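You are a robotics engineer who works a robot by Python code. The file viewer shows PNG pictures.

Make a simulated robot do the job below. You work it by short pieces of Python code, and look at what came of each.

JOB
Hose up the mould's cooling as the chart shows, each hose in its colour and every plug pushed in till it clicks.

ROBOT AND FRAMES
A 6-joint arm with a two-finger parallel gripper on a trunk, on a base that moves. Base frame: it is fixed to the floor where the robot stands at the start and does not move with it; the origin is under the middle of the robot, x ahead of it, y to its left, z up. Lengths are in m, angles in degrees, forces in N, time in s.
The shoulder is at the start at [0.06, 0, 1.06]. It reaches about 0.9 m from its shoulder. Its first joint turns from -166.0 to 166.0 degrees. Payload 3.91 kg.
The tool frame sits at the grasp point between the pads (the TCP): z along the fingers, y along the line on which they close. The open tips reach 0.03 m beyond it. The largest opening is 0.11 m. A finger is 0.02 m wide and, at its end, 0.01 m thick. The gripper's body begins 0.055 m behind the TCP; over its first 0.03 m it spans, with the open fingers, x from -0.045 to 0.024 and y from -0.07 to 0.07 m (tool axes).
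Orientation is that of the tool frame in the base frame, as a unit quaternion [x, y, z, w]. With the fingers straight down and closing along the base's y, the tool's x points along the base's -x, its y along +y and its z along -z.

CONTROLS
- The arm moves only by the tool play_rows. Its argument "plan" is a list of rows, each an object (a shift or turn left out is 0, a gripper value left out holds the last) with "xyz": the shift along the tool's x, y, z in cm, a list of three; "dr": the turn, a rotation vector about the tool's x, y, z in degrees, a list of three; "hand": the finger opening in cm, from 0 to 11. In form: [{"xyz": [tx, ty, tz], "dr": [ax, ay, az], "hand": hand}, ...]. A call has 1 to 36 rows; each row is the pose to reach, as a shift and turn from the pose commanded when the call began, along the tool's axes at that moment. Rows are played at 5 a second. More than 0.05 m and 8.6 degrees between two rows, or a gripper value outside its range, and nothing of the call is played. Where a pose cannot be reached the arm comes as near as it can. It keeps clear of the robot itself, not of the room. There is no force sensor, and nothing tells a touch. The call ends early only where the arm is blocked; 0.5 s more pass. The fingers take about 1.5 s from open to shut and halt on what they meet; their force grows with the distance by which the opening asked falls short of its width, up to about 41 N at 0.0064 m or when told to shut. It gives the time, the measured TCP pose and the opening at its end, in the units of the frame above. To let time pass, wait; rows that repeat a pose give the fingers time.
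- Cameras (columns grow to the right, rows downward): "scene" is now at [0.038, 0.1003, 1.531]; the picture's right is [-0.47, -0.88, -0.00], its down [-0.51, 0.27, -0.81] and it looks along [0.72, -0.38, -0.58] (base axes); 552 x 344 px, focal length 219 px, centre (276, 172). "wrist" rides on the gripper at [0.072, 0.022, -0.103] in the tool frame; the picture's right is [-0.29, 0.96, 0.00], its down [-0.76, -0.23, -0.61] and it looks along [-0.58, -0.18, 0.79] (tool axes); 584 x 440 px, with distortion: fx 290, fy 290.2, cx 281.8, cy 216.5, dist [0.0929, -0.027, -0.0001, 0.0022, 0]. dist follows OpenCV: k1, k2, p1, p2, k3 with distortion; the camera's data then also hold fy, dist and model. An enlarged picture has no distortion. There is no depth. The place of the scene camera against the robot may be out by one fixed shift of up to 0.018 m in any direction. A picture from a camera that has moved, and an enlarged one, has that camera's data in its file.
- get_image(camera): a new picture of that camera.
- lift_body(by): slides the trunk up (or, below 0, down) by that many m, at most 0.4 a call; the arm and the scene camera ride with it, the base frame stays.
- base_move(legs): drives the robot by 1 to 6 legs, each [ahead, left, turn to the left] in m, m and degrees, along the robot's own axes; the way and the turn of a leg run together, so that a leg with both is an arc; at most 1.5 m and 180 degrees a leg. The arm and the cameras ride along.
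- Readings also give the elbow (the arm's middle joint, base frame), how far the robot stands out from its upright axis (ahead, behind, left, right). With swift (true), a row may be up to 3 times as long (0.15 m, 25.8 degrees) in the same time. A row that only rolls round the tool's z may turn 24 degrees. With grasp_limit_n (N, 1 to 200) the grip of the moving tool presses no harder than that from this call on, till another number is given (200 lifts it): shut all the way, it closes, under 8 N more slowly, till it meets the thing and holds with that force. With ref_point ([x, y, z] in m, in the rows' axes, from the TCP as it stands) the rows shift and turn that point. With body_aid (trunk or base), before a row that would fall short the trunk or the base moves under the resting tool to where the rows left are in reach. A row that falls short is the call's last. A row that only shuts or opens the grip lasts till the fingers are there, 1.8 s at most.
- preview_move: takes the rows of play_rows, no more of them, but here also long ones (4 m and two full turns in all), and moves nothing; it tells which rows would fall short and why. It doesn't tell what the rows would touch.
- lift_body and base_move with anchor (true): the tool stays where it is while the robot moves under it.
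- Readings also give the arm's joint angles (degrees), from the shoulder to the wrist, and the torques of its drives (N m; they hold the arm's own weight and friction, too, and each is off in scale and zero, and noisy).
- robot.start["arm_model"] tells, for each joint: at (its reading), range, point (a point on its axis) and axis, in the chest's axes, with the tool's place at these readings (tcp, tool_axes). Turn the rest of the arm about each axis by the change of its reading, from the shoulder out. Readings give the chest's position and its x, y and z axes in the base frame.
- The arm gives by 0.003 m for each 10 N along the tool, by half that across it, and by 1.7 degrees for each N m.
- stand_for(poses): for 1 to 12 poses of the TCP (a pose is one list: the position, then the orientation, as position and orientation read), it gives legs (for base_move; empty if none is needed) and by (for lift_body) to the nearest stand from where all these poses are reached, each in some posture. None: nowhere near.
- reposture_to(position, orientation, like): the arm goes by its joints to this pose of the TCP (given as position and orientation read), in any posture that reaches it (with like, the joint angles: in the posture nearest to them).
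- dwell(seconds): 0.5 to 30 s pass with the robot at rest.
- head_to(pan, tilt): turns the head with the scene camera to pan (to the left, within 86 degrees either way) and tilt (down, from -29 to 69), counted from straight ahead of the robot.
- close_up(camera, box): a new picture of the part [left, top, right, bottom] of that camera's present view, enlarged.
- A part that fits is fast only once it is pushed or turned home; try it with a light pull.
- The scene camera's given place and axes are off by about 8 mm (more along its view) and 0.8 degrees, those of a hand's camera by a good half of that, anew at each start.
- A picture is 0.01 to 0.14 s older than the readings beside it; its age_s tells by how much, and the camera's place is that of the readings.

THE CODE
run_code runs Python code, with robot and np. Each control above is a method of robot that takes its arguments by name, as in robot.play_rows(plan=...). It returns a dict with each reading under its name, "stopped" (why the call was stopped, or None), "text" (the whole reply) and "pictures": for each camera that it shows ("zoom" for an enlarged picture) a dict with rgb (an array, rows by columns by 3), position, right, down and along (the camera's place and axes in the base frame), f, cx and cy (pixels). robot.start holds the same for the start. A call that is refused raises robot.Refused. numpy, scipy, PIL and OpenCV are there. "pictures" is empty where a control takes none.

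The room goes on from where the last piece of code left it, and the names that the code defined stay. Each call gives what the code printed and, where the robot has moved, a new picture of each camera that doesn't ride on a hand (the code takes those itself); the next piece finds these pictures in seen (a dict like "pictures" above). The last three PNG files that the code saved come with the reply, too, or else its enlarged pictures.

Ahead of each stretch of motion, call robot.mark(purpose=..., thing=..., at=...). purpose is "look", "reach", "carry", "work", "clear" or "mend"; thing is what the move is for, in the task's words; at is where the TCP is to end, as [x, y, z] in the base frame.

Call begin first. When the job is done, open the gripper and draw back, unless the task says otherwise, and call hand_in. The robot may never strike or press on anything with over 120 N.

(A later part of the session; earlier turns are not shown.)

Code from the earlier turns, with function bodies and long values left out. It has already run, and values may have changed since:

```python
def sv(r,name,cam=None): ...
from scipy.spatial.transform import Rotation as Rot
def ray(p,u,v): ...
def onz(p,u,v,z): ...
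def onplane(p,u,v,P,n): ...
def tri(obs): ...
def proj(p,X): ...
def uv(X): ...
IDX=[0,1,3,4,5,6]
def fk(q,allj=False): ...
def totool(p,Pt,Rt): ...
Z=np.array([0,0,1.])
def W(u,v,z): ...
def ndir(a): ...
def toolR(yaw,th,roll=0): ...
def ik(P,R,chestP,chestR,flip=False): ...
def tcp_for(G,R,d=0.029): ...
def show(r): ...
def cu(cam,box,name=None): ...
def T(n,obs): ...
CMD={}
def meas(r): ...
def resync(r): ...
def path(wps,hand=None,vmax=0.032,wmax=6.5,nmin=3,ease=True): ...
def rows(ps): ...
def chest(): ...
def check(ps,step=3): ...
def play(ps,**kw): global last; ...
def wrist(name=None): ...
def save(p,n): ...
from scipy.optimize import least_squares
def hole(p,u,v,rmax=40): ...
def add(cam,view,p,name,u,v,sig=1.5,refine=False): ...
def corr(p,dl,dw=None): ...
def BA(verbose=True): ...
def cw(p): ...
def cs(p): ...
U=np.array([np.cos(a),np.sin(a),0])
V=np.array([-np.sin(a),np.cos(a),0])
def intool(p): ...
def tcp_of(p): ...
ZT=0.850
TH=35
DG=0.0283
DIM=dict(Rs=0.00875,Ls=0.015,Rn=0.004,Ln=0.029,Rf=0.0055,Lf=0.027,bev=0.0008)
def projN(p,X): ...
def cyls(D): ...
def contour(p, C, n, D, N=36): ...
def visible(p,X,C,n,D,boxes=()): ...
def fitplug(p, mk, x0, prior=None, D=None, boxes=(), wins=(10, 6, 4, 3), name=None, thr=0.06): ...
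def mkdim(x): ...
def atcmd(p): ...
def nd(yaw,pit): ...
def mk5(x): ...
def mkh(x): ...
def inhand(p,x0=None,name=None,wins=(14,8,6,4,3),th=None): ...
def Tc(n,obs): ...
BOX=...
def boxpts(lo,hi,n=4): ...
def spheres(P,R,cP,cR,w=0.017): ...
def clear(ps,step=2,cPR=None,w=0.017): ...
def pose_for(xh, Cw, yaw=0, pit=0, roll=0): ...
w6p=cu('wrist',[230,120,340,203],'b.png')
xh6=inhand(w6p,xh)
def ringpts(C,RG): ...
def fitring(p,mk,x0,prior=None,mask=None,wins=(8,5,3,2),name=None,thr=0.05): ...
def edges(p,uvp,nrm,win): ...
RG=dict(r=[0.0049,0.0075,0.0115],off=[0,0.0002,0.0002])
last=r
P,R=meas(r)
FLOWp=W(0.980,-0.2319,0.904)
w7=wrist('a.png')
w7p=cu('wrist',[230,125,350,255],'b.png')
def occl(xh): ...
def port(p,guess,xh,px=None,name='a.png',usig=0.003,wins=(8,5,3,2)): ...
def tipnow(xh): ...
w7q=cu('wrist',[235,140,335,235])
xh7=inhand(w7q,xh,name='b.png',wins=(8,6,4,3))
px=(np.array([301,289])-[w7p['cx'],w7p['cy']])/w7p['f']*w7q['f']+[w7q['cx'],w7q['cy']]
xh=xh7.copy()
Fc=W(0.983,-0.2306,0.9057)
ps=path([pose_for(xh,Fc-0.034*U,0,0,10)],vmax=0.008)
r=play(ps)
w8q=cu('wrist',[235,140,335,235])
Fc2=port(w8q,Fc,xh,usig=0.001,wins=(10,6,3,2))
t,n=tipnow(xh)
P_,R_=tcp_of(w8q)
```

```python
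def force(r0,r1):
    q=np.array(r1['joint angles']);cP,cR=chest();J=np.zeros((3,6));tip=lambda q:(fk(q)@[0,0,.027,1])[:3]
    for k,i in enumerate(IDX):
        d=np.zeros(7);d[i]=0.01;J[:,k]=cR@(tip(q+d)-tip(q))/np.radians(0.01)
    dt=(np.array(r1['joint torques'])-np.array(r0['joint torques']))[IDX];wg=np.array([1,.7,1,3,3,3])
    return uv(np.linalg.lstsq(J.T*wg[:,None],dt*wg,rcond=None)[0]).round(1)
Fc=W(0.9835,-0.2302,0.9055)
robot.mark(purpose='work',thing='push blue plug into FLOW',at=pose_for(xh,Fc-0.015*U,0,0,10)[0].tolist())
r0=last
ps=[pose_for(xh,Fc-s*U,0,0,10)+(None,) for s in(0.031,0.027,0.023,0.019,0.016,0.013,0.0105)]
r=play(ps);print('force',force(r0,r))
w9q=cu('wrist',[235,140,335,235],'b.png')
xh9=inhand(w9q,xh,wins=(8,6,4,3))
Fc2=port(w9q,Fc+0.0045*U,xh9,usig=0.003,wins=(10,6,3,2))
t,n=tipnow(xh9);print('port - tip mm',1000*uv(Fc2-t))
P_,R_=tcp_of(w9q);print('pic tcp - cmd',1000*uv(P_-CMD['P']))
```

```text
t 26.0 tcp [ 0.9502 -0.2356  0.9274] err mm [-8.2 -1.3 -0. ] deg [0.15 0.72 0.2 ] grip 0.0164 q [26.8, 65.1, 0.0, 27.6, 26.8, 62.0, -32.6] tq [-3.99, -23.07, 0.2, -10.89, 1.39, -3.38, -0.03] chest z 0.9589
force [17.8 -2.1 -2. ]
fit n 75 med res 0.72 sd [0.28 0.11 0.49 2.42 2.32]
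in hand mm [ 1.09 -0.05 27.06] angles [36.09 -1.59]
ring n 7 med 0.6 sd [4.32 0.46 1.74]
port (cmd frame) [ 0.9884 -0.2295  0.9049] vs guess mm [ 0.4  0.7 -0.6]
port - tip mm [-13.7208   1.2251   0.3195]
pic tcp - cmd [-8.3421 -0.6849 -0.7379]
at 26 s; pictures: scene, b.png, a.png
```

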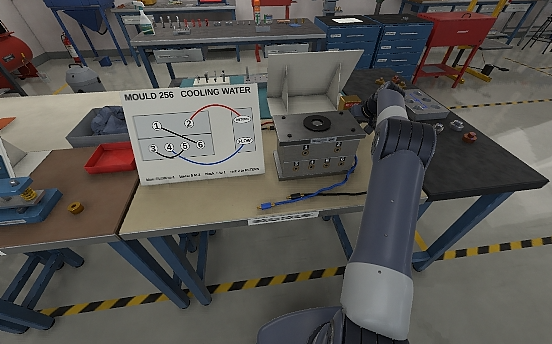

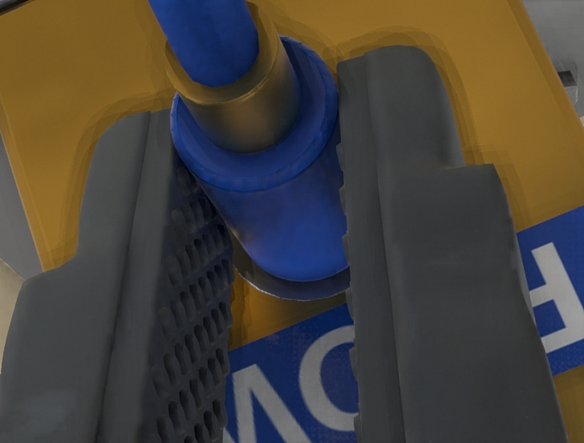

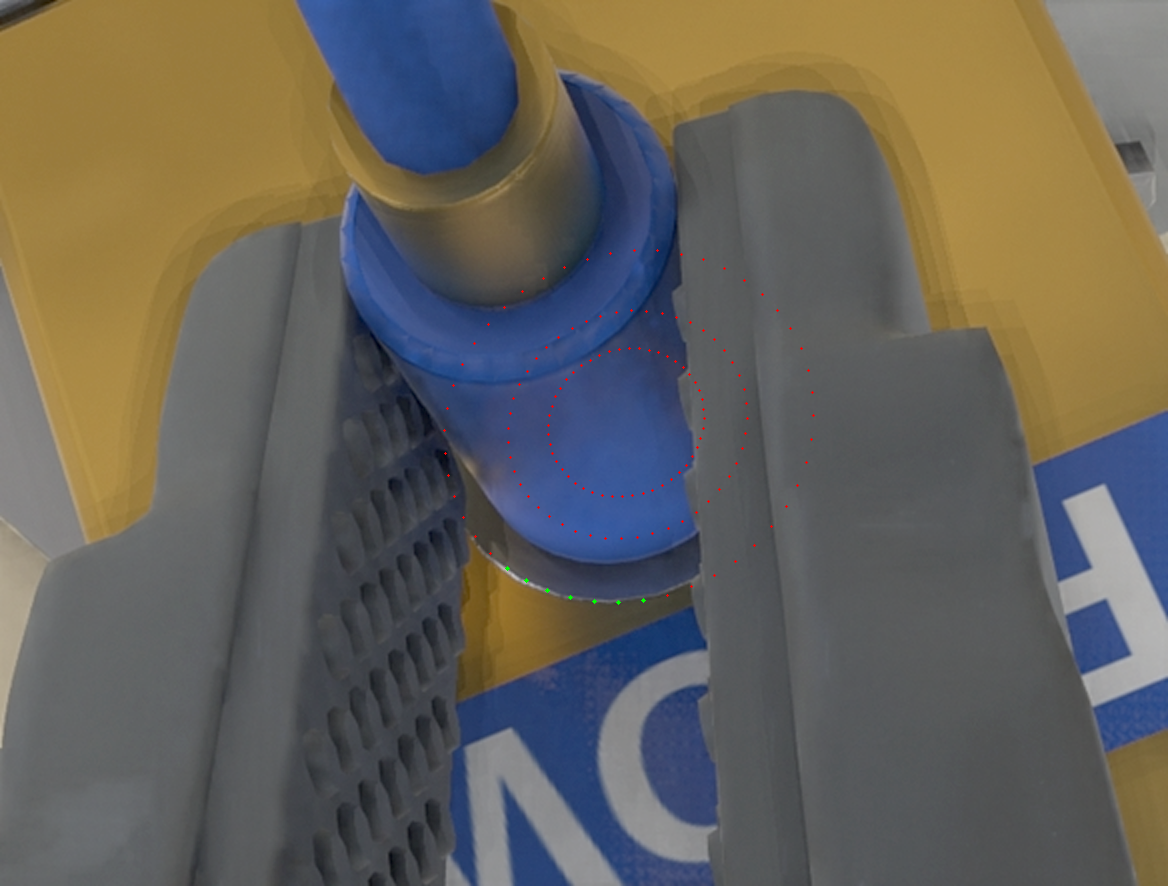

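```python
Fs=W(0.980,-0.2298,0.9068)
ps=[pose_for(xh,Fs-s*U,0,0,10)+(None,) for s in(0.012,0.016,0.0195)]
r=play(ps);print('force',force(r0,r))
w10q=cu('wrist',[235,140,335,235],'b.png')
P_,R_=tcp_of(w10q);print('pic tcp - cmd',1000*uv(P_-CMD['P']))
s10=cu('scene',[240,165,375,222],'c.png')
```

```text
t 26.8 tcp [ 0.9497 -0.236   0.9264] err mm [ 3.8 -2.1 -2.3] deg [-0.13 -0.62 -0.57] grip 0.0164 q [26.9, 62.9, 0.0, 32.2, 28.0, 58.3, -34.1] tq [0.64, -23.78, 0.22, -4.48, -0.08, 1.84, -0.2] chest z 0.9587
force [-12.1   3.1   0.5]
pic tcp - cmd [ 4.1832 -2.557  -1.9985]
at 27 s; pictures: scene, b.png, c.png
```

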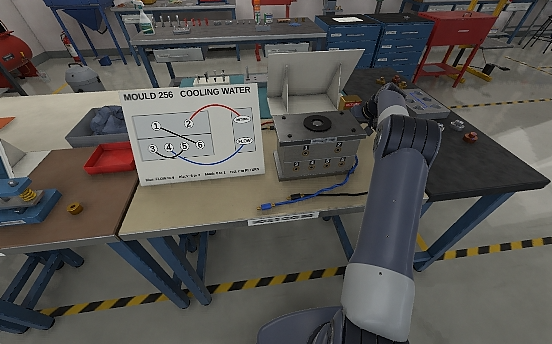

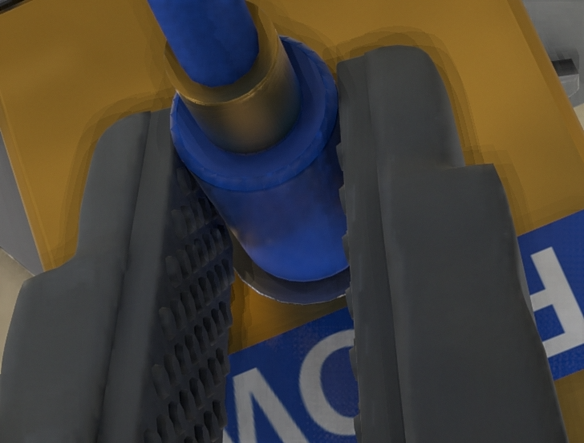

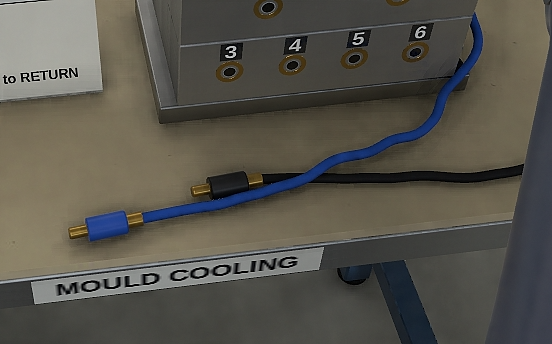

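```python
def lying(p,tip,fer,z=None):
    z=z or ZT+0.0088;a=onz(p,*tip,z);b=onz(p,*fer,z);n=(a-b);L=np.linalg.norm(n);n/=L
    c=(a+b)/2-0.001*n;yaw=np.degrees(np.arctan2(n@V,n@U));print('centre',uv(c),'yaw',yaw.round(1),'len',L.round(4));return c,yaw
cB,yB=lying(cs(s10),(69,234),(143,216))
robot.mark(purpose='clear',thing='blue plug in FLOW',at=(CMD['P']-0.06*CMD['R'][:,2]).tolist())
P1,R1=pose_for(xh,Fs-0.0155*U-0.0015*V-0.001*Z,0,0,10)
r=play([(P1,R1,None),(P1,R1,3.2)])
Rg=toolR(yB,TH);Pg=tcp_for(cB+0.001*ndir(yB)+0.001*Z,Rg,DG)
robot.mark(purpose='reach',thing='blue hose, free plug',at=Pg.tolist())
wps=[(P1-0.04*R1[:,2],R1),(W(.82,-.265,1.0),toolR(3,TH,8)),(W(.67,-.20,1.0),toolR(30,TH,3)),(W(.625,-.02,.975),toolR(75,TH)),(Pg-0.045*Rg[:,2],Rg)]
ps=path(wps,hand=3.2,vmax=0.036,wmax=7);clear(ps,w=0.032)
```

```text
centre [0.6457 0.1502 0.8588] yaw 98.0 len 0.057
t 27.5 tcp [ 0.9501 -0.2368  0.9259] err mm [ 0.2 -1.3 -1.8] deg [-0.04 -0.03  0.03] grip 0.0322 q [27.0, 63.8, 0.0, 30.6, 27.7, 59.8, -34.0] tq [-0.16, -24.17, 0.0, -7.79, 0.43, -0.24, -0.04] chest z 0.9585
0 [ 0.946 -0.237  0.935] [ 27.  63.  31.  28.  61. -34.] [(10, 'finger', 'manif')]
2 [ 0.901 -0.249  0.976] [ 30.  54.  40.  29.  61. -37.] []
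4 [ 0.836 -0.264  0.999] [ 35.  45.  52.  31.  61. -45.] []
6 [ 0.766 -0.255  1.   ] [ 39.  36.  66.  34.  61. -59.] []
8 [ 0.701 -0.226  1.   ] [ 42.  28.  78.  37.  65. -75.] []
10 [ 0.664 -0.19   1.   ] [ 43.  24.  84.  37.  70. -89.] []
12 [ 0.645 -0.143  0.996] [  40.   21.   89.   37.   74. -100.] []
14 [ 0.631 -0.085  0.987] [  34.   19.   94.   36.   76. -108.] []
16 [ 0.625 -0.018  0.975] [  26.   18.   97.   35.   76. -114.] []
18 [0.633 0.048 0.951] [  15.   21.   98.   36.   74. -118.] []
20 [0.649 0.102 0.924] [   6.   27.   95.   36.   71. -120.] [(23, 'body', 'top')]
21 [0.651 0.11  0.92 ] [   5.   28.   95.   36.   71. -120.] [(19, 'body', 'top'), (24, 'wj', 'top')]
at 28 s; pictures: scene
```

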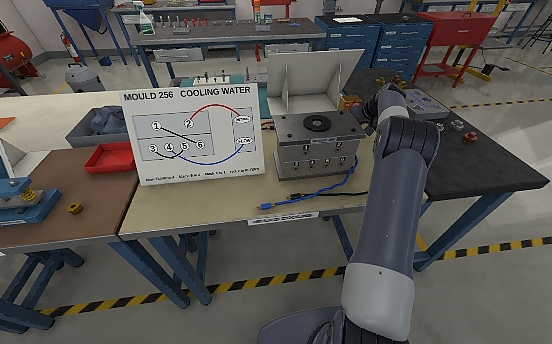

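```python
Rg=toolR(94,TH);Pg=tcp_for(cB+0.001*ndir(yB)+0.001*Z,Rg,DG);clear([(Pg,Rg,0)],w=0.032)
wps[-1]=(Pg-0.045*Rg[:,2],Rg)
ps=path(wps,hand=3.2,vmax=0.036,wmax=7)
r=play(ps)
def find_lying(c,yaw,name='a.png',half=55,wins=(14,10,6,4,3),px=None,zsig=0.002,pit=0,psig=0.004):
    w=wrist('c.png');a=proj(atcmd(w),c)
    l=int(np.clip(a[0]-half*4/3,0,584-half*8/3));t=int(np.clip(a[1]-half,0,440-2*half))
    p=cu('wrist',[l,t,l+half*8/3,t+2*half]);pp=atcmd(p)
    P_,R_=tcp_of(p);print('pic tcp - cmd',1000*uv(P_-CMD['P']))
    globals()['LASTP']=p;save(p,'b.png')
    return p
pL=find_lying(cB,yB);print(projN(atcmd(pL),np.array([cB,cB+0.029*ndir(yB),cB-0.027*ndir(yB)])))
```

```text
0 [0.647 0.135 0.883] [   2.   30.   99.   40.   62. -120.] [(3, 'finger', 'table'), (20, 'wj', 'top')]
t 33.0 tcp [0.6483 0.1076 0.9196] err mm [-0.3 -1.7 -0.2] deg [-0.18  0.26 -0.05] grip 0.0322 q [5.6, 26.5, 0.0, 96.8, 37.0, 68.7, -118.0] tq [-0.04, -12.08, -0.13, -5.41, 0.5, 0.43, -0.04] chest z 0.9583
pic tcp - cmd [-1.142  -0.1514 -1.816 ]
[[296.5525 218.5888]
 [343.7139 297.7388]
 [238.8496 121.7473]]
at 33 s; pictures: scene, c.png, b.png
```

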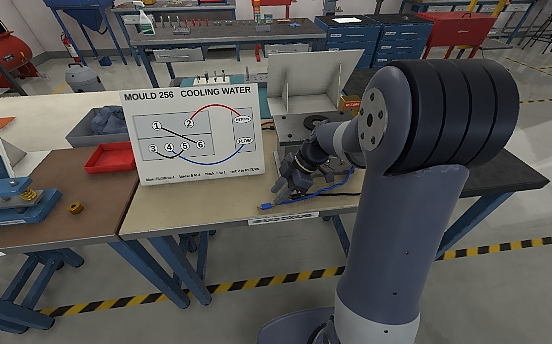

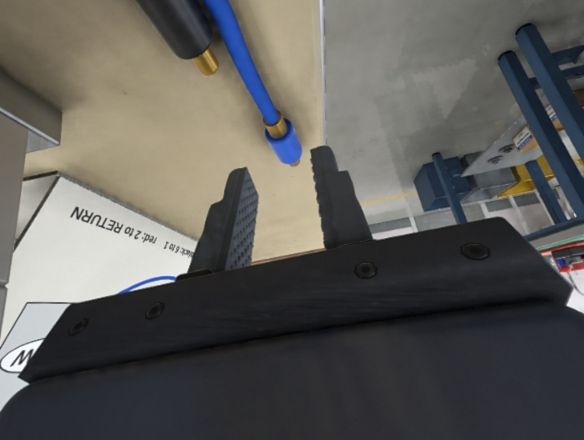

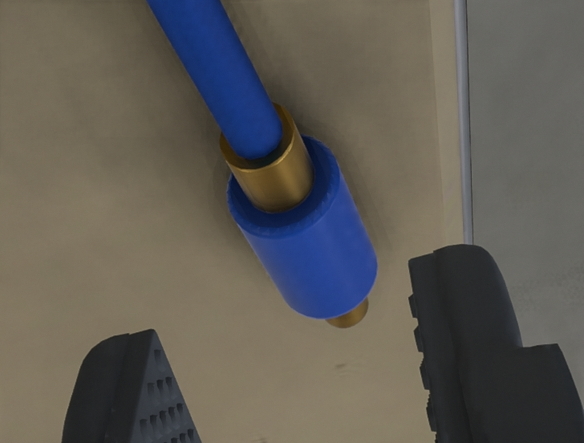

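```python
def fit_lying(p,tip,fer,z=None,psig=0.004,pit=0,name='a.png'):
    pp=atcmd(p);c,yaw=lying(pp,tip,fer,z or ZT+0.0105)
    x=fitplug(pp,mk5,[*uv(c),np.radians(yaw),np.radians(pit)],prior=lambda x:[(x[4]-np.radians(pit))/psig],wins=(12,8,6,4,3),name=name);print('plug',x[:3],np.degrees(x[3:]).round(1));return x
x=fit_lying(pL,(346,311),(252,138))
```

```text
centre [0.6452 0.1522 0.8605] yaw 96.6 len 0.0559
fit n 98 med res 0.61 sd [0.05 0.71 0.43 1.83 3.58]
plug [0.6447 0.1508 0.861 ] [96.  -0.2]
at 33 s; pictures: a.png
```

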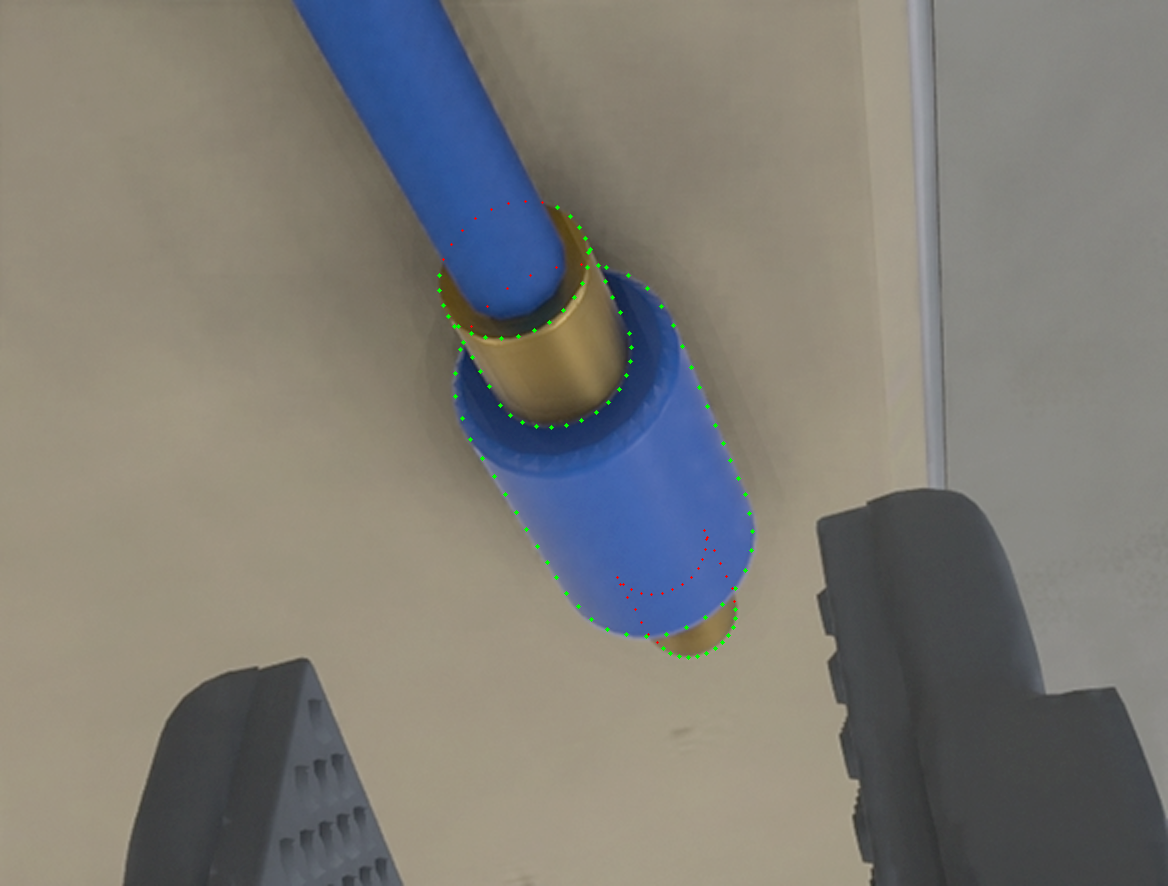

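```python
def grasp(x,yaw=None,th=TH,roll=0,ahead=0.001,dz=0,opening=3.2,dg=None):
    yaw=np.degrees(x[3]) if yaw is None else yaw
    Rg=toolR(yaw,th,roll);Pg=tcp_for(W(*x[:3])+ahead*nd(x[3],x[4])+dz*Z,Rg,dg or DG)
    ps=path([(Pg,Rg)],hand=opening,vmax=0.013);r=play(ps+[(Pg,Rg,0)])
    p=cu('wrist',[235,125,345,220],'b.png');return inhand(p,name='a.png',th=th)
xh=grasp(x,yaw=95,dz=-0.0003)
PORT={k:W(0.747,v,z) for k,(v,z) in {1:(0.0124,0.9675),2:(-0.0916,0.9675),3:(0.0384,0.9035),4:(-0.0136,0.9035),5:(-0.0656,0.9035),6:(-0.1176,0.9035)}.items()}
xh[4]*=0.5
wps=[pose_for(xh,W(.645,.142,.895),92),pose_for(xh,W(.65,.085,.945),62),pose_for(xh,W(.668,.025,.94),22),pose_for(xh,PORT[4]-0.052*U+0.007*V+0.003*Z)]
ps=path(wps,vmax=0.028,wmax=6);clear(ps)
clear([pose_for(xh,PORT[4]-s*U)+(0,) for s in(0.034,0.015)],1)
```

```text
t 35.2 tcp [0.6461 0.1339 0.8821] err mm [ 0.1 -1.7 -1.8] deg [0.22 0.23 0.11] grip 0.0165 q [2.0, 30.5, 0.0, 99.1, 39.8, 62.9, -120.6] tq [-0.47, -13.68, 0.35, -4.75, 0.47, 0.38, -0.08] chest z 0.9583
fit n 74 med res 0.55 sd [0.23 0.1  0.42 2.43 2.64]
in hand mm [ 0.27  0.27 26.81] angles [35.61 -0.26]
0 [0.646 0.134 0.891] [   2.   29.   99.   40.   63. -120.] [(10, 'finger', 'table'), (21, 'wj', 'top')]
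2 [0.645 0.116 0.933] [   5.   23.   99.   40.   67. -113.] []
4 [0.644 0.093 0.957] [   9.   18.  102.   40.   64. -105.] []
6 [0.643 0.075 0.967] [ 11.  14. 105.  41.  60. -97.] []
8 [0.644 0.059 0.967] [ 12.  11. 108.  41.  53. -89.] []
10 [0.646 0.043 0.966] [ 13.   9. 110.  41.  46. -80.] []
12 [0.65  0.028 0.964] [ 12.   7. 112.  39.  39. -69.] []
14 [0.657 0.013 0.959] [ 11.   7. 114.  33.  32. -54.] []
16 [ 0.671 -0.     0.94 ] [  9.  10. 114.  24.  23. -35.] []
18 [ 0.68  -0.007  0.928] [  7.  13. 114.  16.  19. -22.] []
0 [ 0.698 -0.014  0.925] [  8.  16. 111.  17.  19. -24.] [(24, 'finger', 'mould')]
1 [ 0.717 -0.014  0.925] [  8.  18. 107.  15.  20. -22.] [(5, 'finger', 'mould'), (15, 'finger', 'base'), (20, 'body', 'top')]
at 35 s; pictures: scene, b.png, a.png
```

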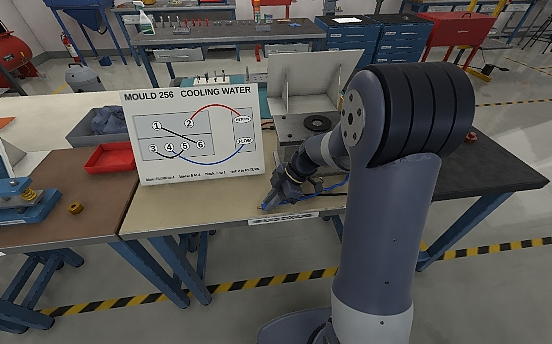

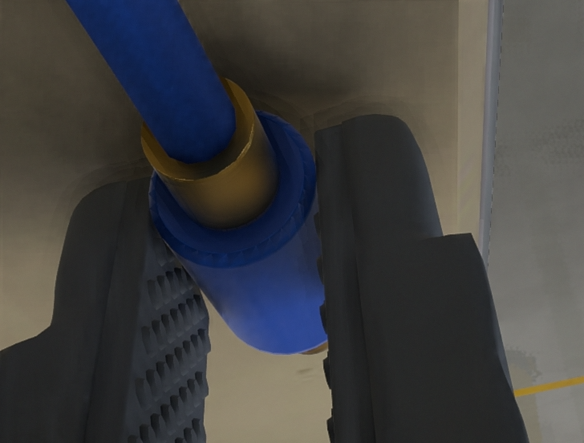

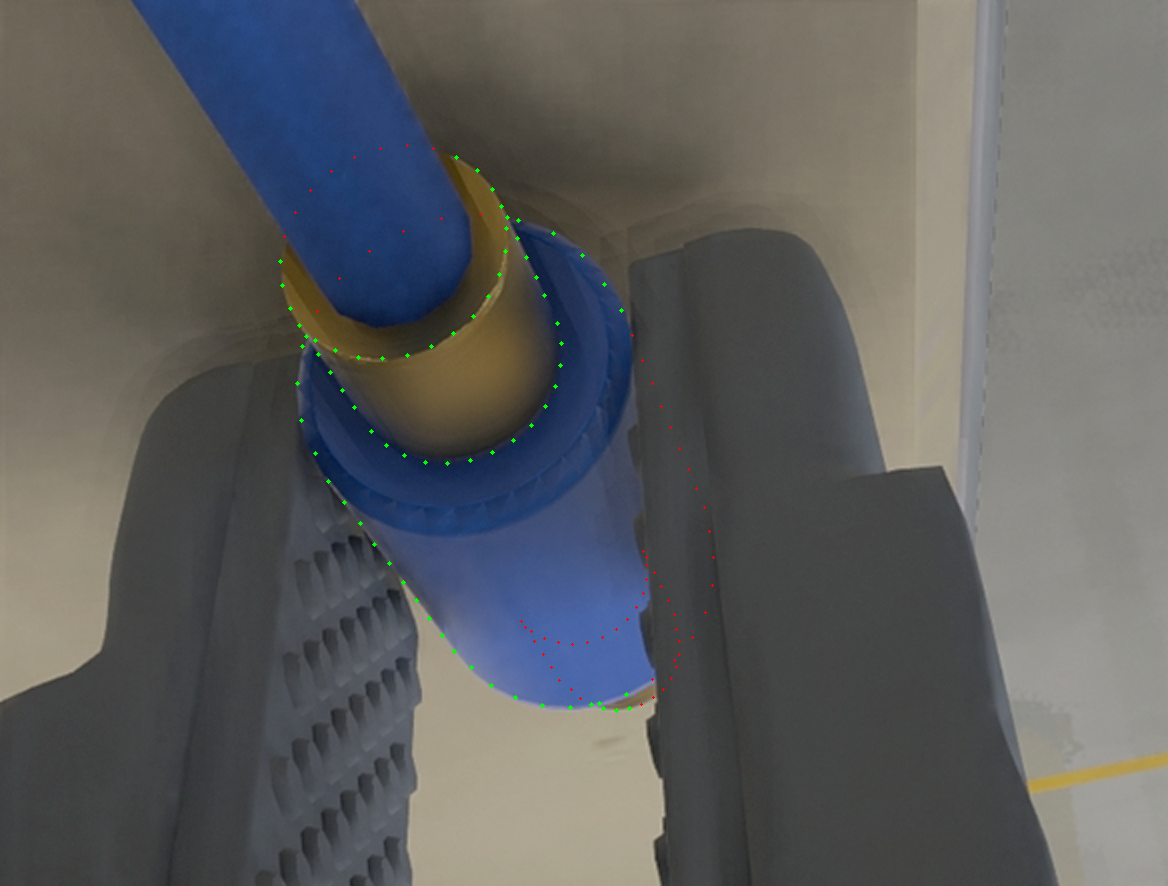

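```python
CMD['P']=CMD['P']+W(-0.0002,-0.0013,-0.0016)  # book-keeping only: readings sat steadily this far from my copy of the aim
robot.mark(purpose='carry',thing='blue hose plug to port 4',at=pose_for(xh,PORT[4]-0.015*U)[0].tolist())
ps=path(wps,vmax=0.028,wmax=6);r=play(ps)
def look(guess,xh,usig=0.001,px=None):
    wrist('c.png');p=cu('wrist',[235,135,345,235]);globals()['LASTP']=p
    x=inhand(p,xh,name='b.png',wins=(8,6,4,3))
    F=port(p,guess,x,usig=usig,wins=(14,10,6,3,2),px=px);t,n=tipnow(x);print('port - tip mm',1000*uv(F-t),'axis',uv(n))
    P_,R_=tcp_of(p);print('pic tcp - cmd',1000*uv(P_-CMD['P']));return F,x
F,xn=look(PORT[4],xh)
```

```text
t 39.5 tcp [ 0.6785 -0.0072  0.9283] err mm [-1.1 -0.3 -0.2] deg [0.14 0.08 0.02] grip 0.0165 q [7.4, 13.0, 0.0, 113.7, 15.9, 18.7, -21.9] tq [0.01, -9.55, -0.25, -5.78, 0.11, -0.61, -0.06] chest z 0.9583
fit n 74 med res 0.51 sd [0.25 0.1  0.44 2.78 2.78]
in hand mm [-0.03  0.21 27.41] angles [35.43  0.13]
ring n 56 med 0.25 sd [1.42 0.27 0.48]
port (cmd frame) [ 0.7498 -0.0143  0.9036] vs guess mm [ 2.8 -0.7  0.1]
port - tip mm [25.1735 -7.7576 -2.6878] axis [1.     0.0046 0.0031]
pic tcp - cmd [-0.9549  0.7934 -1.1513]
at 39 s; pictures: scene, c.png, b.png, a.png
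```

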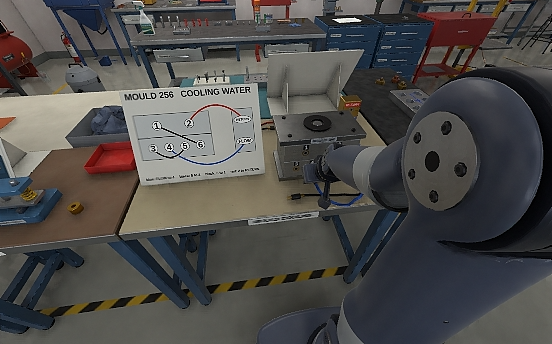

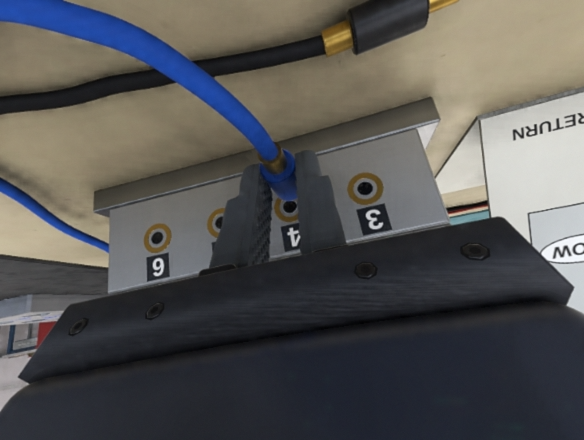

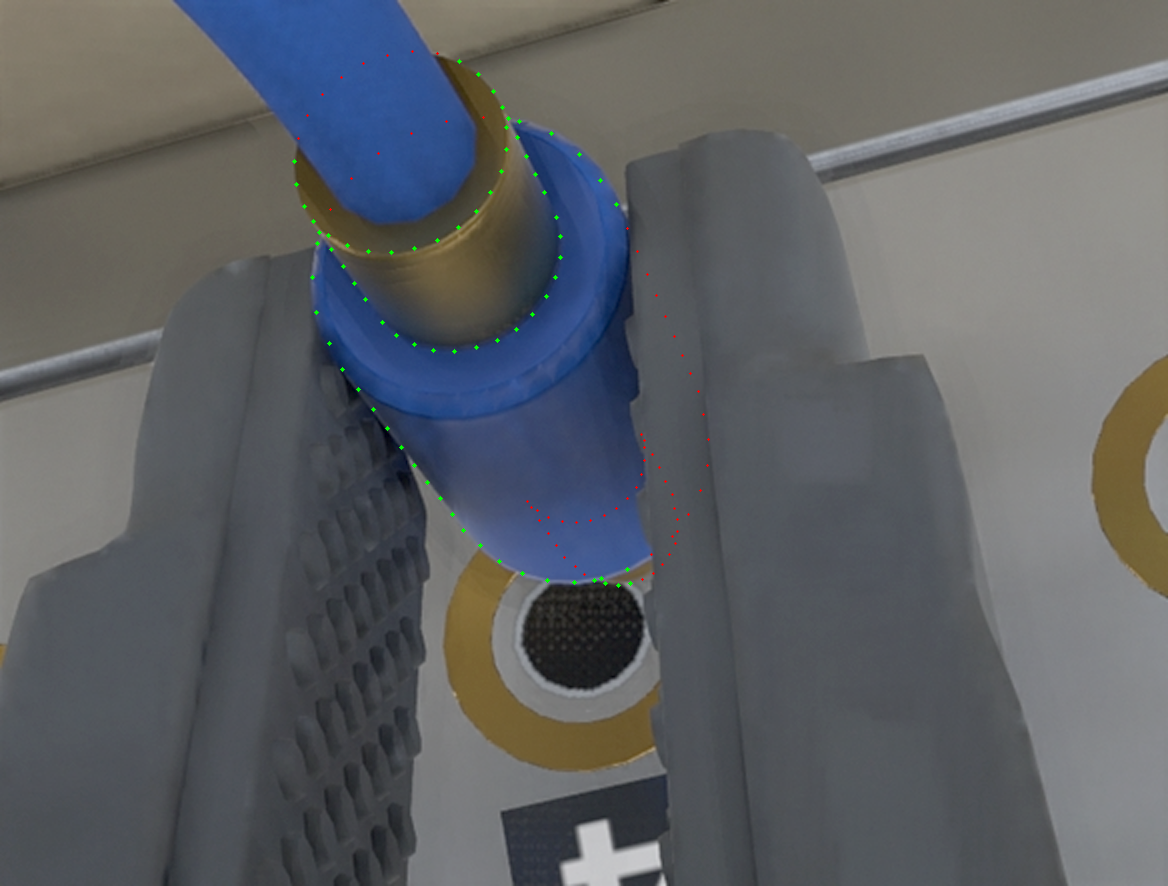

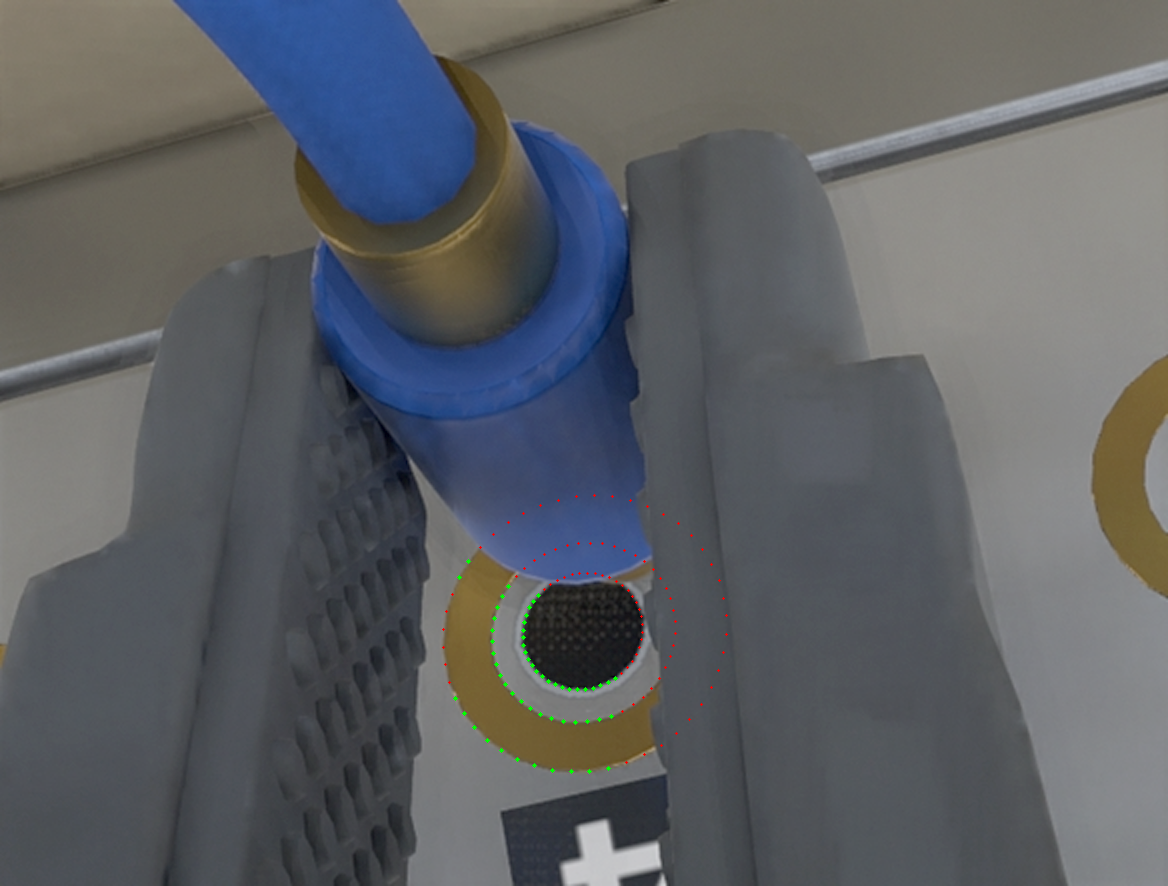

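```python
def centre_px(k,xh,half=36,guess=None):
    g=PORT[k] if guess is None else guess
    w=atcmd(wrist());a=proj(w,g);l=int(np.clip(a[0]-half*4/3,0,584-half*8/3));t=int(np.clip(a[1]-half,0,440-2*half))
    p=cu('wrist',[l,t,l+half*8/3,t+2*half]);pp=atcmd(p);c=uv(g)
    x=fitring(pp,lambda x:(W(c[0],*x[:2]),dict(r=np.array(RG['r'])*(1+x[2]),off=RG['off'])),[c[1],c[2],0],prior=lambda x:[x[2]/0.02],mask=occl(xh),wins=(16,10,6,3,2))
    return p,projN(pp,W(c[0],*x[:2])[None])[0],x[2]
def pnp(ks,xh,off=np.zeros(3)):
    ob={k:centre_px(k,xh,guess=PORT[k]+off) for k in ks}
    def f(x):
        c=np.mean([PORT[k] for k in ks],0);Rr=Rot.from_rotvec(x[3:]).as_matrix()
        return np.r_[np.concatenate([projN(atcmd(p),(c+Rr@(PORT[k]-c)+W(*x[:3]))[None])[0]-a for k,(p,a,s) in ob.items()])/0.7,x[3:]/0.004]
    s=least_squares(f,np.zeros(6),x_scale=0.001);x=s.x
    print('shift mm',(x[:3]*1000).round(1),'rot',np.degrees(uv(x[3:])).round(2),'res',s.fun[:-3].round(1),'scale',[round(o[2],3) for o in ob.values()])
    c=np.mean([PORT[k] for k in ks],0);Rr=Rot.from_rotvec(x[3:]).as_matrix()
    return {k:c+Rr@(PORT[k]-c)+W(*x[:3]) for k in PORT},ob
PP,ob=pnp([3,4,6],xn);print(uv(PP[4]))
for k,(p,a,s) in ob.items(): add('w','w11',p,'p%d'%k,*a,0.7)
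```

```text
ring n 126 med 0.26 sd [0.02 0.02 1.57]
ring n 56 med 0.23 sd [0.05 0.04 5.6 ]
ring n 144 med 0.26 sd [0.02 0.02 1.57]
shift mm [ 1.7 -0.5  0.5] rot [ 0.08 -0.   -0.  ] res [-0.   0.   0.1 -0.1 -0.   0.1] scale [np.float64(-0.011), np.float64(-0.017), np.float64(-0.009)]
[ 0.7487 -0.0141  0.904 ]
at 39 s; pictures: 100_zoom.png, 102_zoom.png, 104_zoom.png
```

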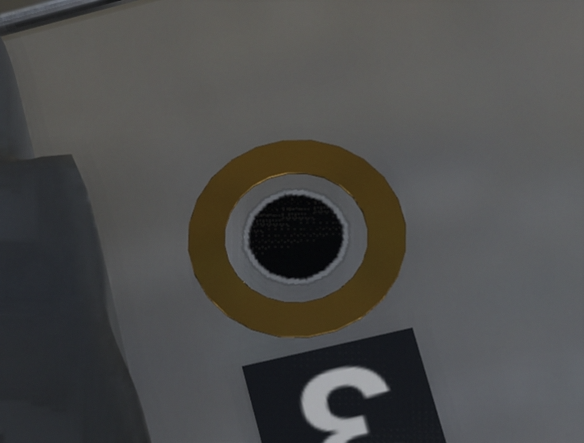

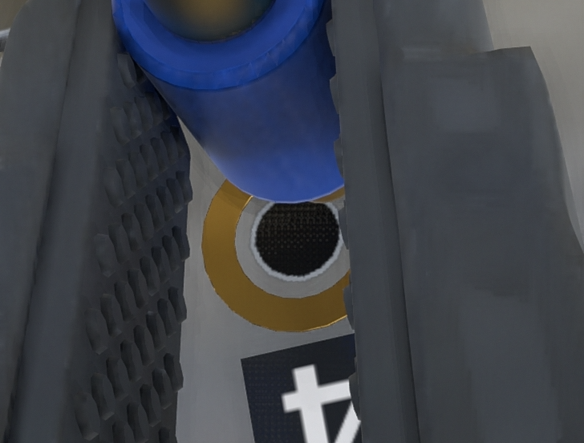

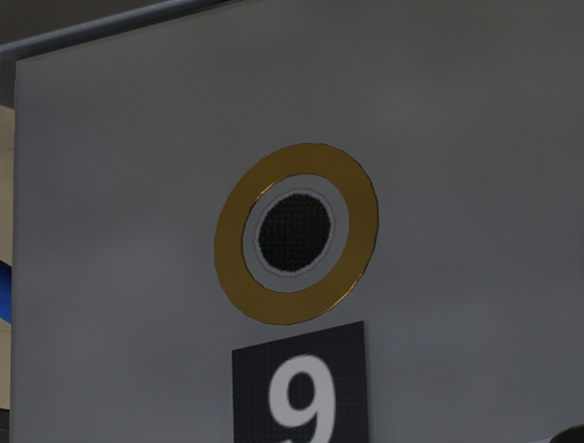

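```python
def push(F,xh,over=0.007,roll=0,name='push'):
    global r0
    robot.mark(purpose='work',thing=name,at=pose_for(xh,F-0.015*U,0,0,roll)[0].tolist())
    r0=last
    ps=path([pose_for(xh,F-0.036*U,0,0,roll)],vmax=0.008,ease=False,nmin=2)
    ps+=[pose_for(xh,F-s*U,0,0,roll)+(None,) for s in(0.032,0.028,0.024,0.020,0.016,0.015-over/2,0.015-over)]
    r=play(ps);print('force',force(r0,r))
    p=cu('wrist',[235,135,345,235],'a.png');P_,R_=tcp_of(p);print('pic tcp - cmd',1000*uv(P_-CMD['P']));return p
def pull(F,xh,back=0.0045,roll=0):
    r=play([pose_for(xh,F-s*U,0,0,roll)+(None,) for s in(0.012,0.016,0.015+back)]);print('force',force(r0,r))
    p=cu('wrist',[235,135,345,235],'b.png');P_,R_=tcp_of(p);print('pic tcp - cmd',1000*uv(P_-CMD['P']));return p
xh=xn.copy();xh[4]*=0.5;F=PP[4]
pa=push(F,xh,name='push blue plug into port 4')
```

```text
t 41.6 tcp [ 0.7158 -0.0133  0.9271] err mm [-9.   1.   0.8] deg [0.37 0.9  0.1 ] grip 0.0165 q [7.7, 18.7, 0.0, 106.3, 14.6, 21.6, -20.7] tq [-0.53, -9.88, -0.06, -14.06, 0.29, -4.15, -0.07] chest z 0.96
force [20.4 -1.5 -1.2]
pic tcp - cmd [-9.007   1.7457  0.8626]
at 42 s; pictures: scene, a.png
```

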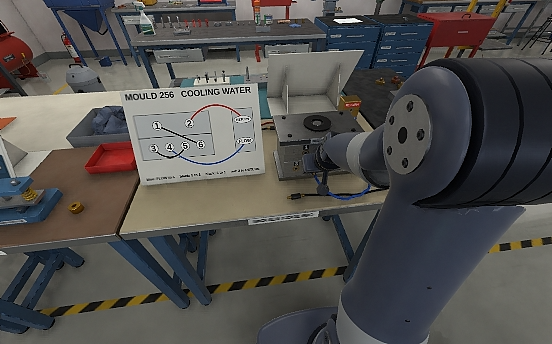

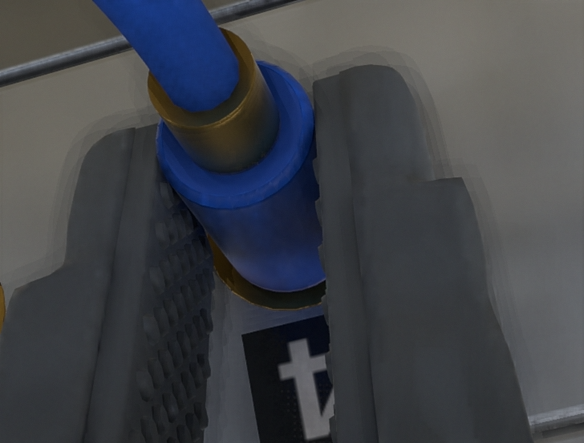

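```python
pb=pull(F,xh,back=0.0055)
s12=cu('scene',[270,160,390,215],'c.png')
```

```text
t 42.5 tcp [ 0.7161 -0.0136  0.9263] err mm [ 3.8  0.7 -0. ] deg [ 0.11 -0.36  0.07] grip 0.0165 q [7.8, 18.0, 0.0, 107.8, 16.4, 19.4, -22.6] tq [1.51, -9.44, 0.16, -3.32, -0.28, 0.1, 0.04] chest z 0.9588
force [-6.  -2.8  0.1]
pic tcp - cmd [1.4342 0.3159 0.5539]
at 42 s; pictures: scene, b.png, c.png
```

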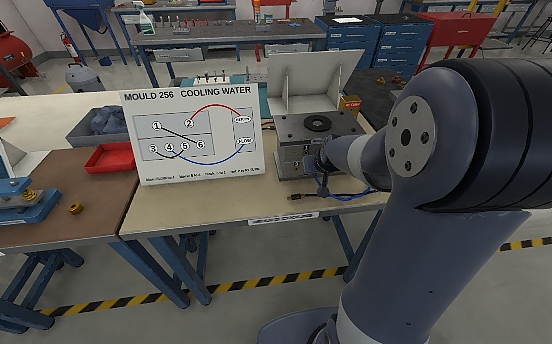

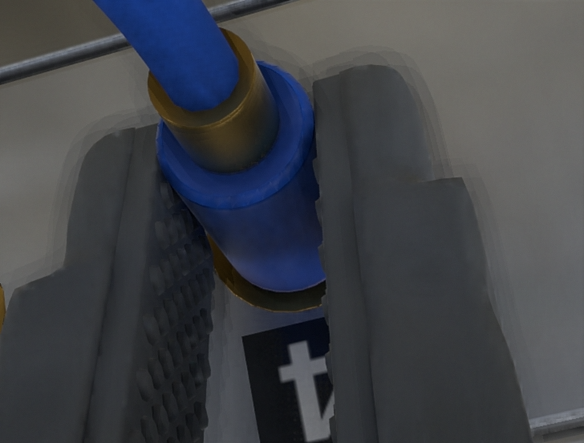

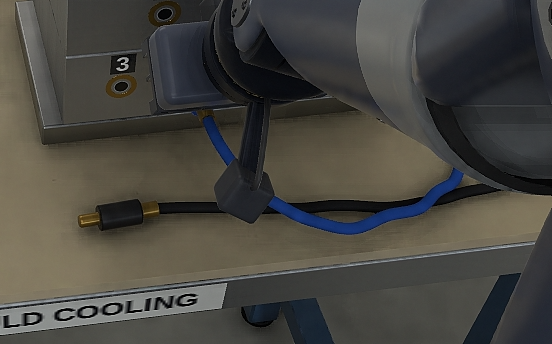

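```python
def release(F,xh,roll=0,opening=3.0,name=''):
    P1,R1=pose_for(xh,F-0.0167*U,0,0,roll)
    robot.mark(purpose='clear',thing=name,at=(P1-0.04*R1[:,2]).tolist())
    return [(P1,R1,None),(P1,R1,opening)],P1,R1
BOX['plug4']=([0.704,-0.023,0.894],[0.747,-0.004,0.913])
cA,yA=lying(cs(s12),(79,221),(159,209))
rel,P1,R1=release(F,xh,name='blue plug in port 4')
r=play(rel)
Rg=toolR(88,TH,-5);Pg=tcp_for(cA+0.001*ndir(yA),Rg,DG)
robot.mark(purpose='reach',thing='front black hose, left plug',at=Pg.tolist())
wps=[(P1-0.04*R1[:,2],R1),(W(.665,0.0,.965),toolR(45,TH,-2)),(Pg-0.045*Rg[:,2],Rg)]
ps=path(wps,hand=3.2,vmax=0.03,wmax=7);clear(ps,w=0.032);clear([(Pg,Rg,0)],w=0.032)
```

```text
centre [0.6675 0.0531 0.8588] yaw 91.9 len 0.0567
t 43.1 tcp [ 0.7163 -0.015   0.927 ] err mm [ 0.2 -0.7  0.7] deg [ 0.03 -0.11  0.18] grip 0.0303 q [7.8, 18.3, 0.0, 107.2, 15.3, 19.9, -21.6] tq [-0.82, -10.53, 0.01, -5.67, -0.01, -0.66, -0.01] chest z 0.9575
0 [ 0.712 -0.014  0.933] [  8.  17. 107.  14.  21. -20.] [(0, 'finger', 'plug4'), (9, 'finger', 'mould'), (20, 'body', 'top'), (24, 'finger', 'base')]
2 [ 0.683 -0.013  0.962] [ 10.  10. 110.  19.  27. -30.] [(22, 'finger', 'plug4')]
4 [ 0.673 -0.008  0.964] [ 14.  10. 109.  33.  34. -57.] []
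6 [ 0.668 -0.004  0.965] [ 17.  11. 107.  39.  43. -75.] []
8 [0.665 0.    0.965] [ 19.  14. 104.  41.  52. -90.] []
10 [0.663 0.004 0.959] [  20.   18.  101.   41.   60. -103.] [(21, 'finger', 'plug4'), (25, 'body', 'top')]
12 [0.661 0.008 0.942] [  20.   22.   98.   40.   65. -115.] [(18, 'finger', 'plug4'), (24, 'body', 'top')]
14 [0.661 0.012 0.922] [  19.   27.   96.   38.   69. -126.] [(15, 'finger', 'plug4')]
15 [0.661 0.012 0.919] [  19.   28.   95.   37.   70. -127.] [(15, 'finger', 'plug4')]
0 [0.665 0.038 0.882] [  16.   31.   98.   40.   63. -129.] [(0, 'finger', 'table'), (5, 'body', 'plug4'), (15, 'finger', 'plug4')]
at 43 s; pictures: scene
```

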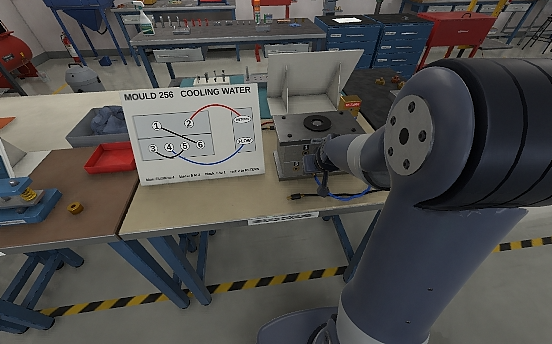

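```python
Rg=toolR(89,32,-5);Pg=tcp_for(cA+0.001*ndir(yA),Rg,0.0278)
wps=[(P1-0.04*R1[:,2],R1),(W(.668,0.0,.965),toolR(45,33,-2)),(Pg-0.042*Rg[:,2],Rg)]
ps=path(wps,hand=3.1,vmax=0.03,wmax=7.5);clear([(Pg,Rg,0)],w=0.031)
r=play(ps)
pL=find_lying(cA,yA);print(projN(atcmd(pL),np.array([cA,cA+0.029*ndir(yA),cA-0.027*ndir(yA)])))
```

```text
0 [0.665 0.039 0.882] [  14.   30.   98.   37.   62. -127.] [(0, 'finger', 'table'), (8, 'body', 'plug4'), (17, 'finger', 'plug4')]
t 46.8 tcp [0.6623 0.0171 0.9178] err mm [ 0.6 -0.1  0. ] deg [ 0.18  0.08 -0.03] grip 0.0303 q [17.5, 27.1, 0.0, 95.5, 35.0, 67.7, -125.4] tq [-0.82, -12.54, 0.06, -5.22, 0.57, 0.24, -0.01] chest z 0.9575
pic tcp - cmd [-0.221  -0.1686 -0.1949]
[[293.7056 220.6972]
 [340.1301 307.9891]
 [236.9068 113.8987]]
at 47 s; pictures: scene, c.png, b.png
```

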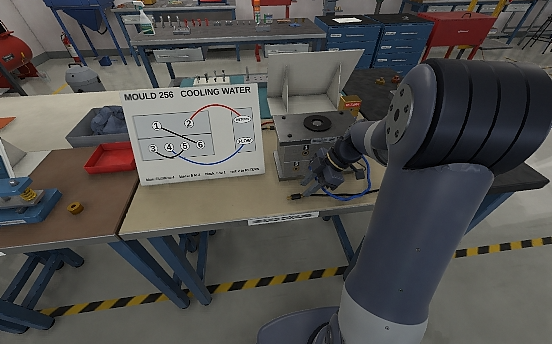

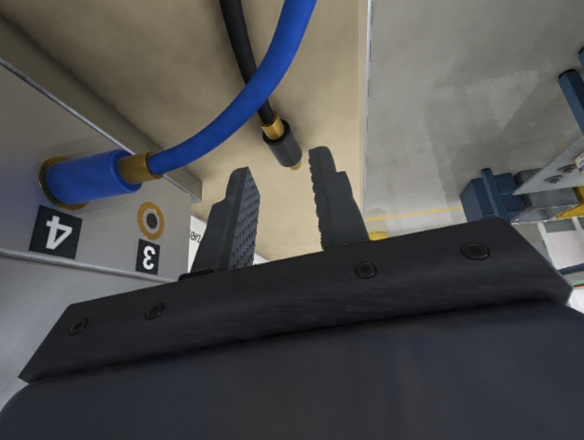

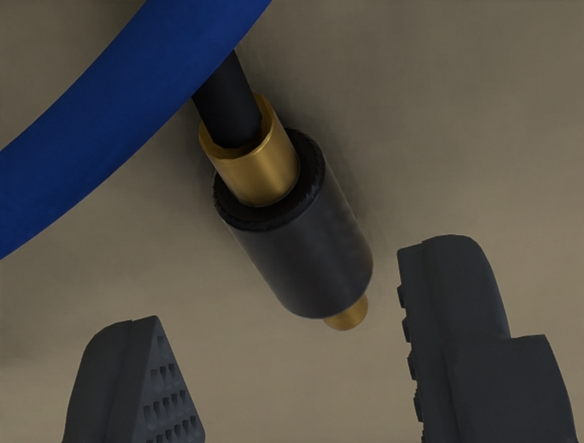

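```python
x=fit_lying(pL,(344,312),(236,127),z=ZT+0.0088,name='c.png')
assert abs(x[2]-0.859)<0.003
xh=grasp(x,yaw=90,th=32,roll=-5,dz=0.0003,dg=0.0278,opening=3.1)
```

```text
centre [0.6678 0.0552 0.8588] yaw 93.3 len 0.0552
fit n 100 med res 0.28 sd [0.11 0.54 0.35 1.71 3.09]
plug [0.6671 0.0528 0.8603] [93.4 -0.6]
t 48.8 tcp [0.6655 0.0386 0.883 ] err mm [ 0.5 -0.5 -1.1] deg [ 0.08  0.16 -0.15] grip 0.0164 q [14.4, 30.6, 0.0, 97.4, 37.0, 62.4, -127.3] tq [-0.72, -14.06, -0.01, -4.66, 0.5, 0.35, 0.01] chest z 0.9575
fit n 66 med res 0.49 sd [0.26 0.09 0.44 2.45 2.08]
in hand mm [-0.15  0.14 27.78] angles [32.55 -0.09]
at 49 s; pictures: scene, c.png, b.png, a.png
```

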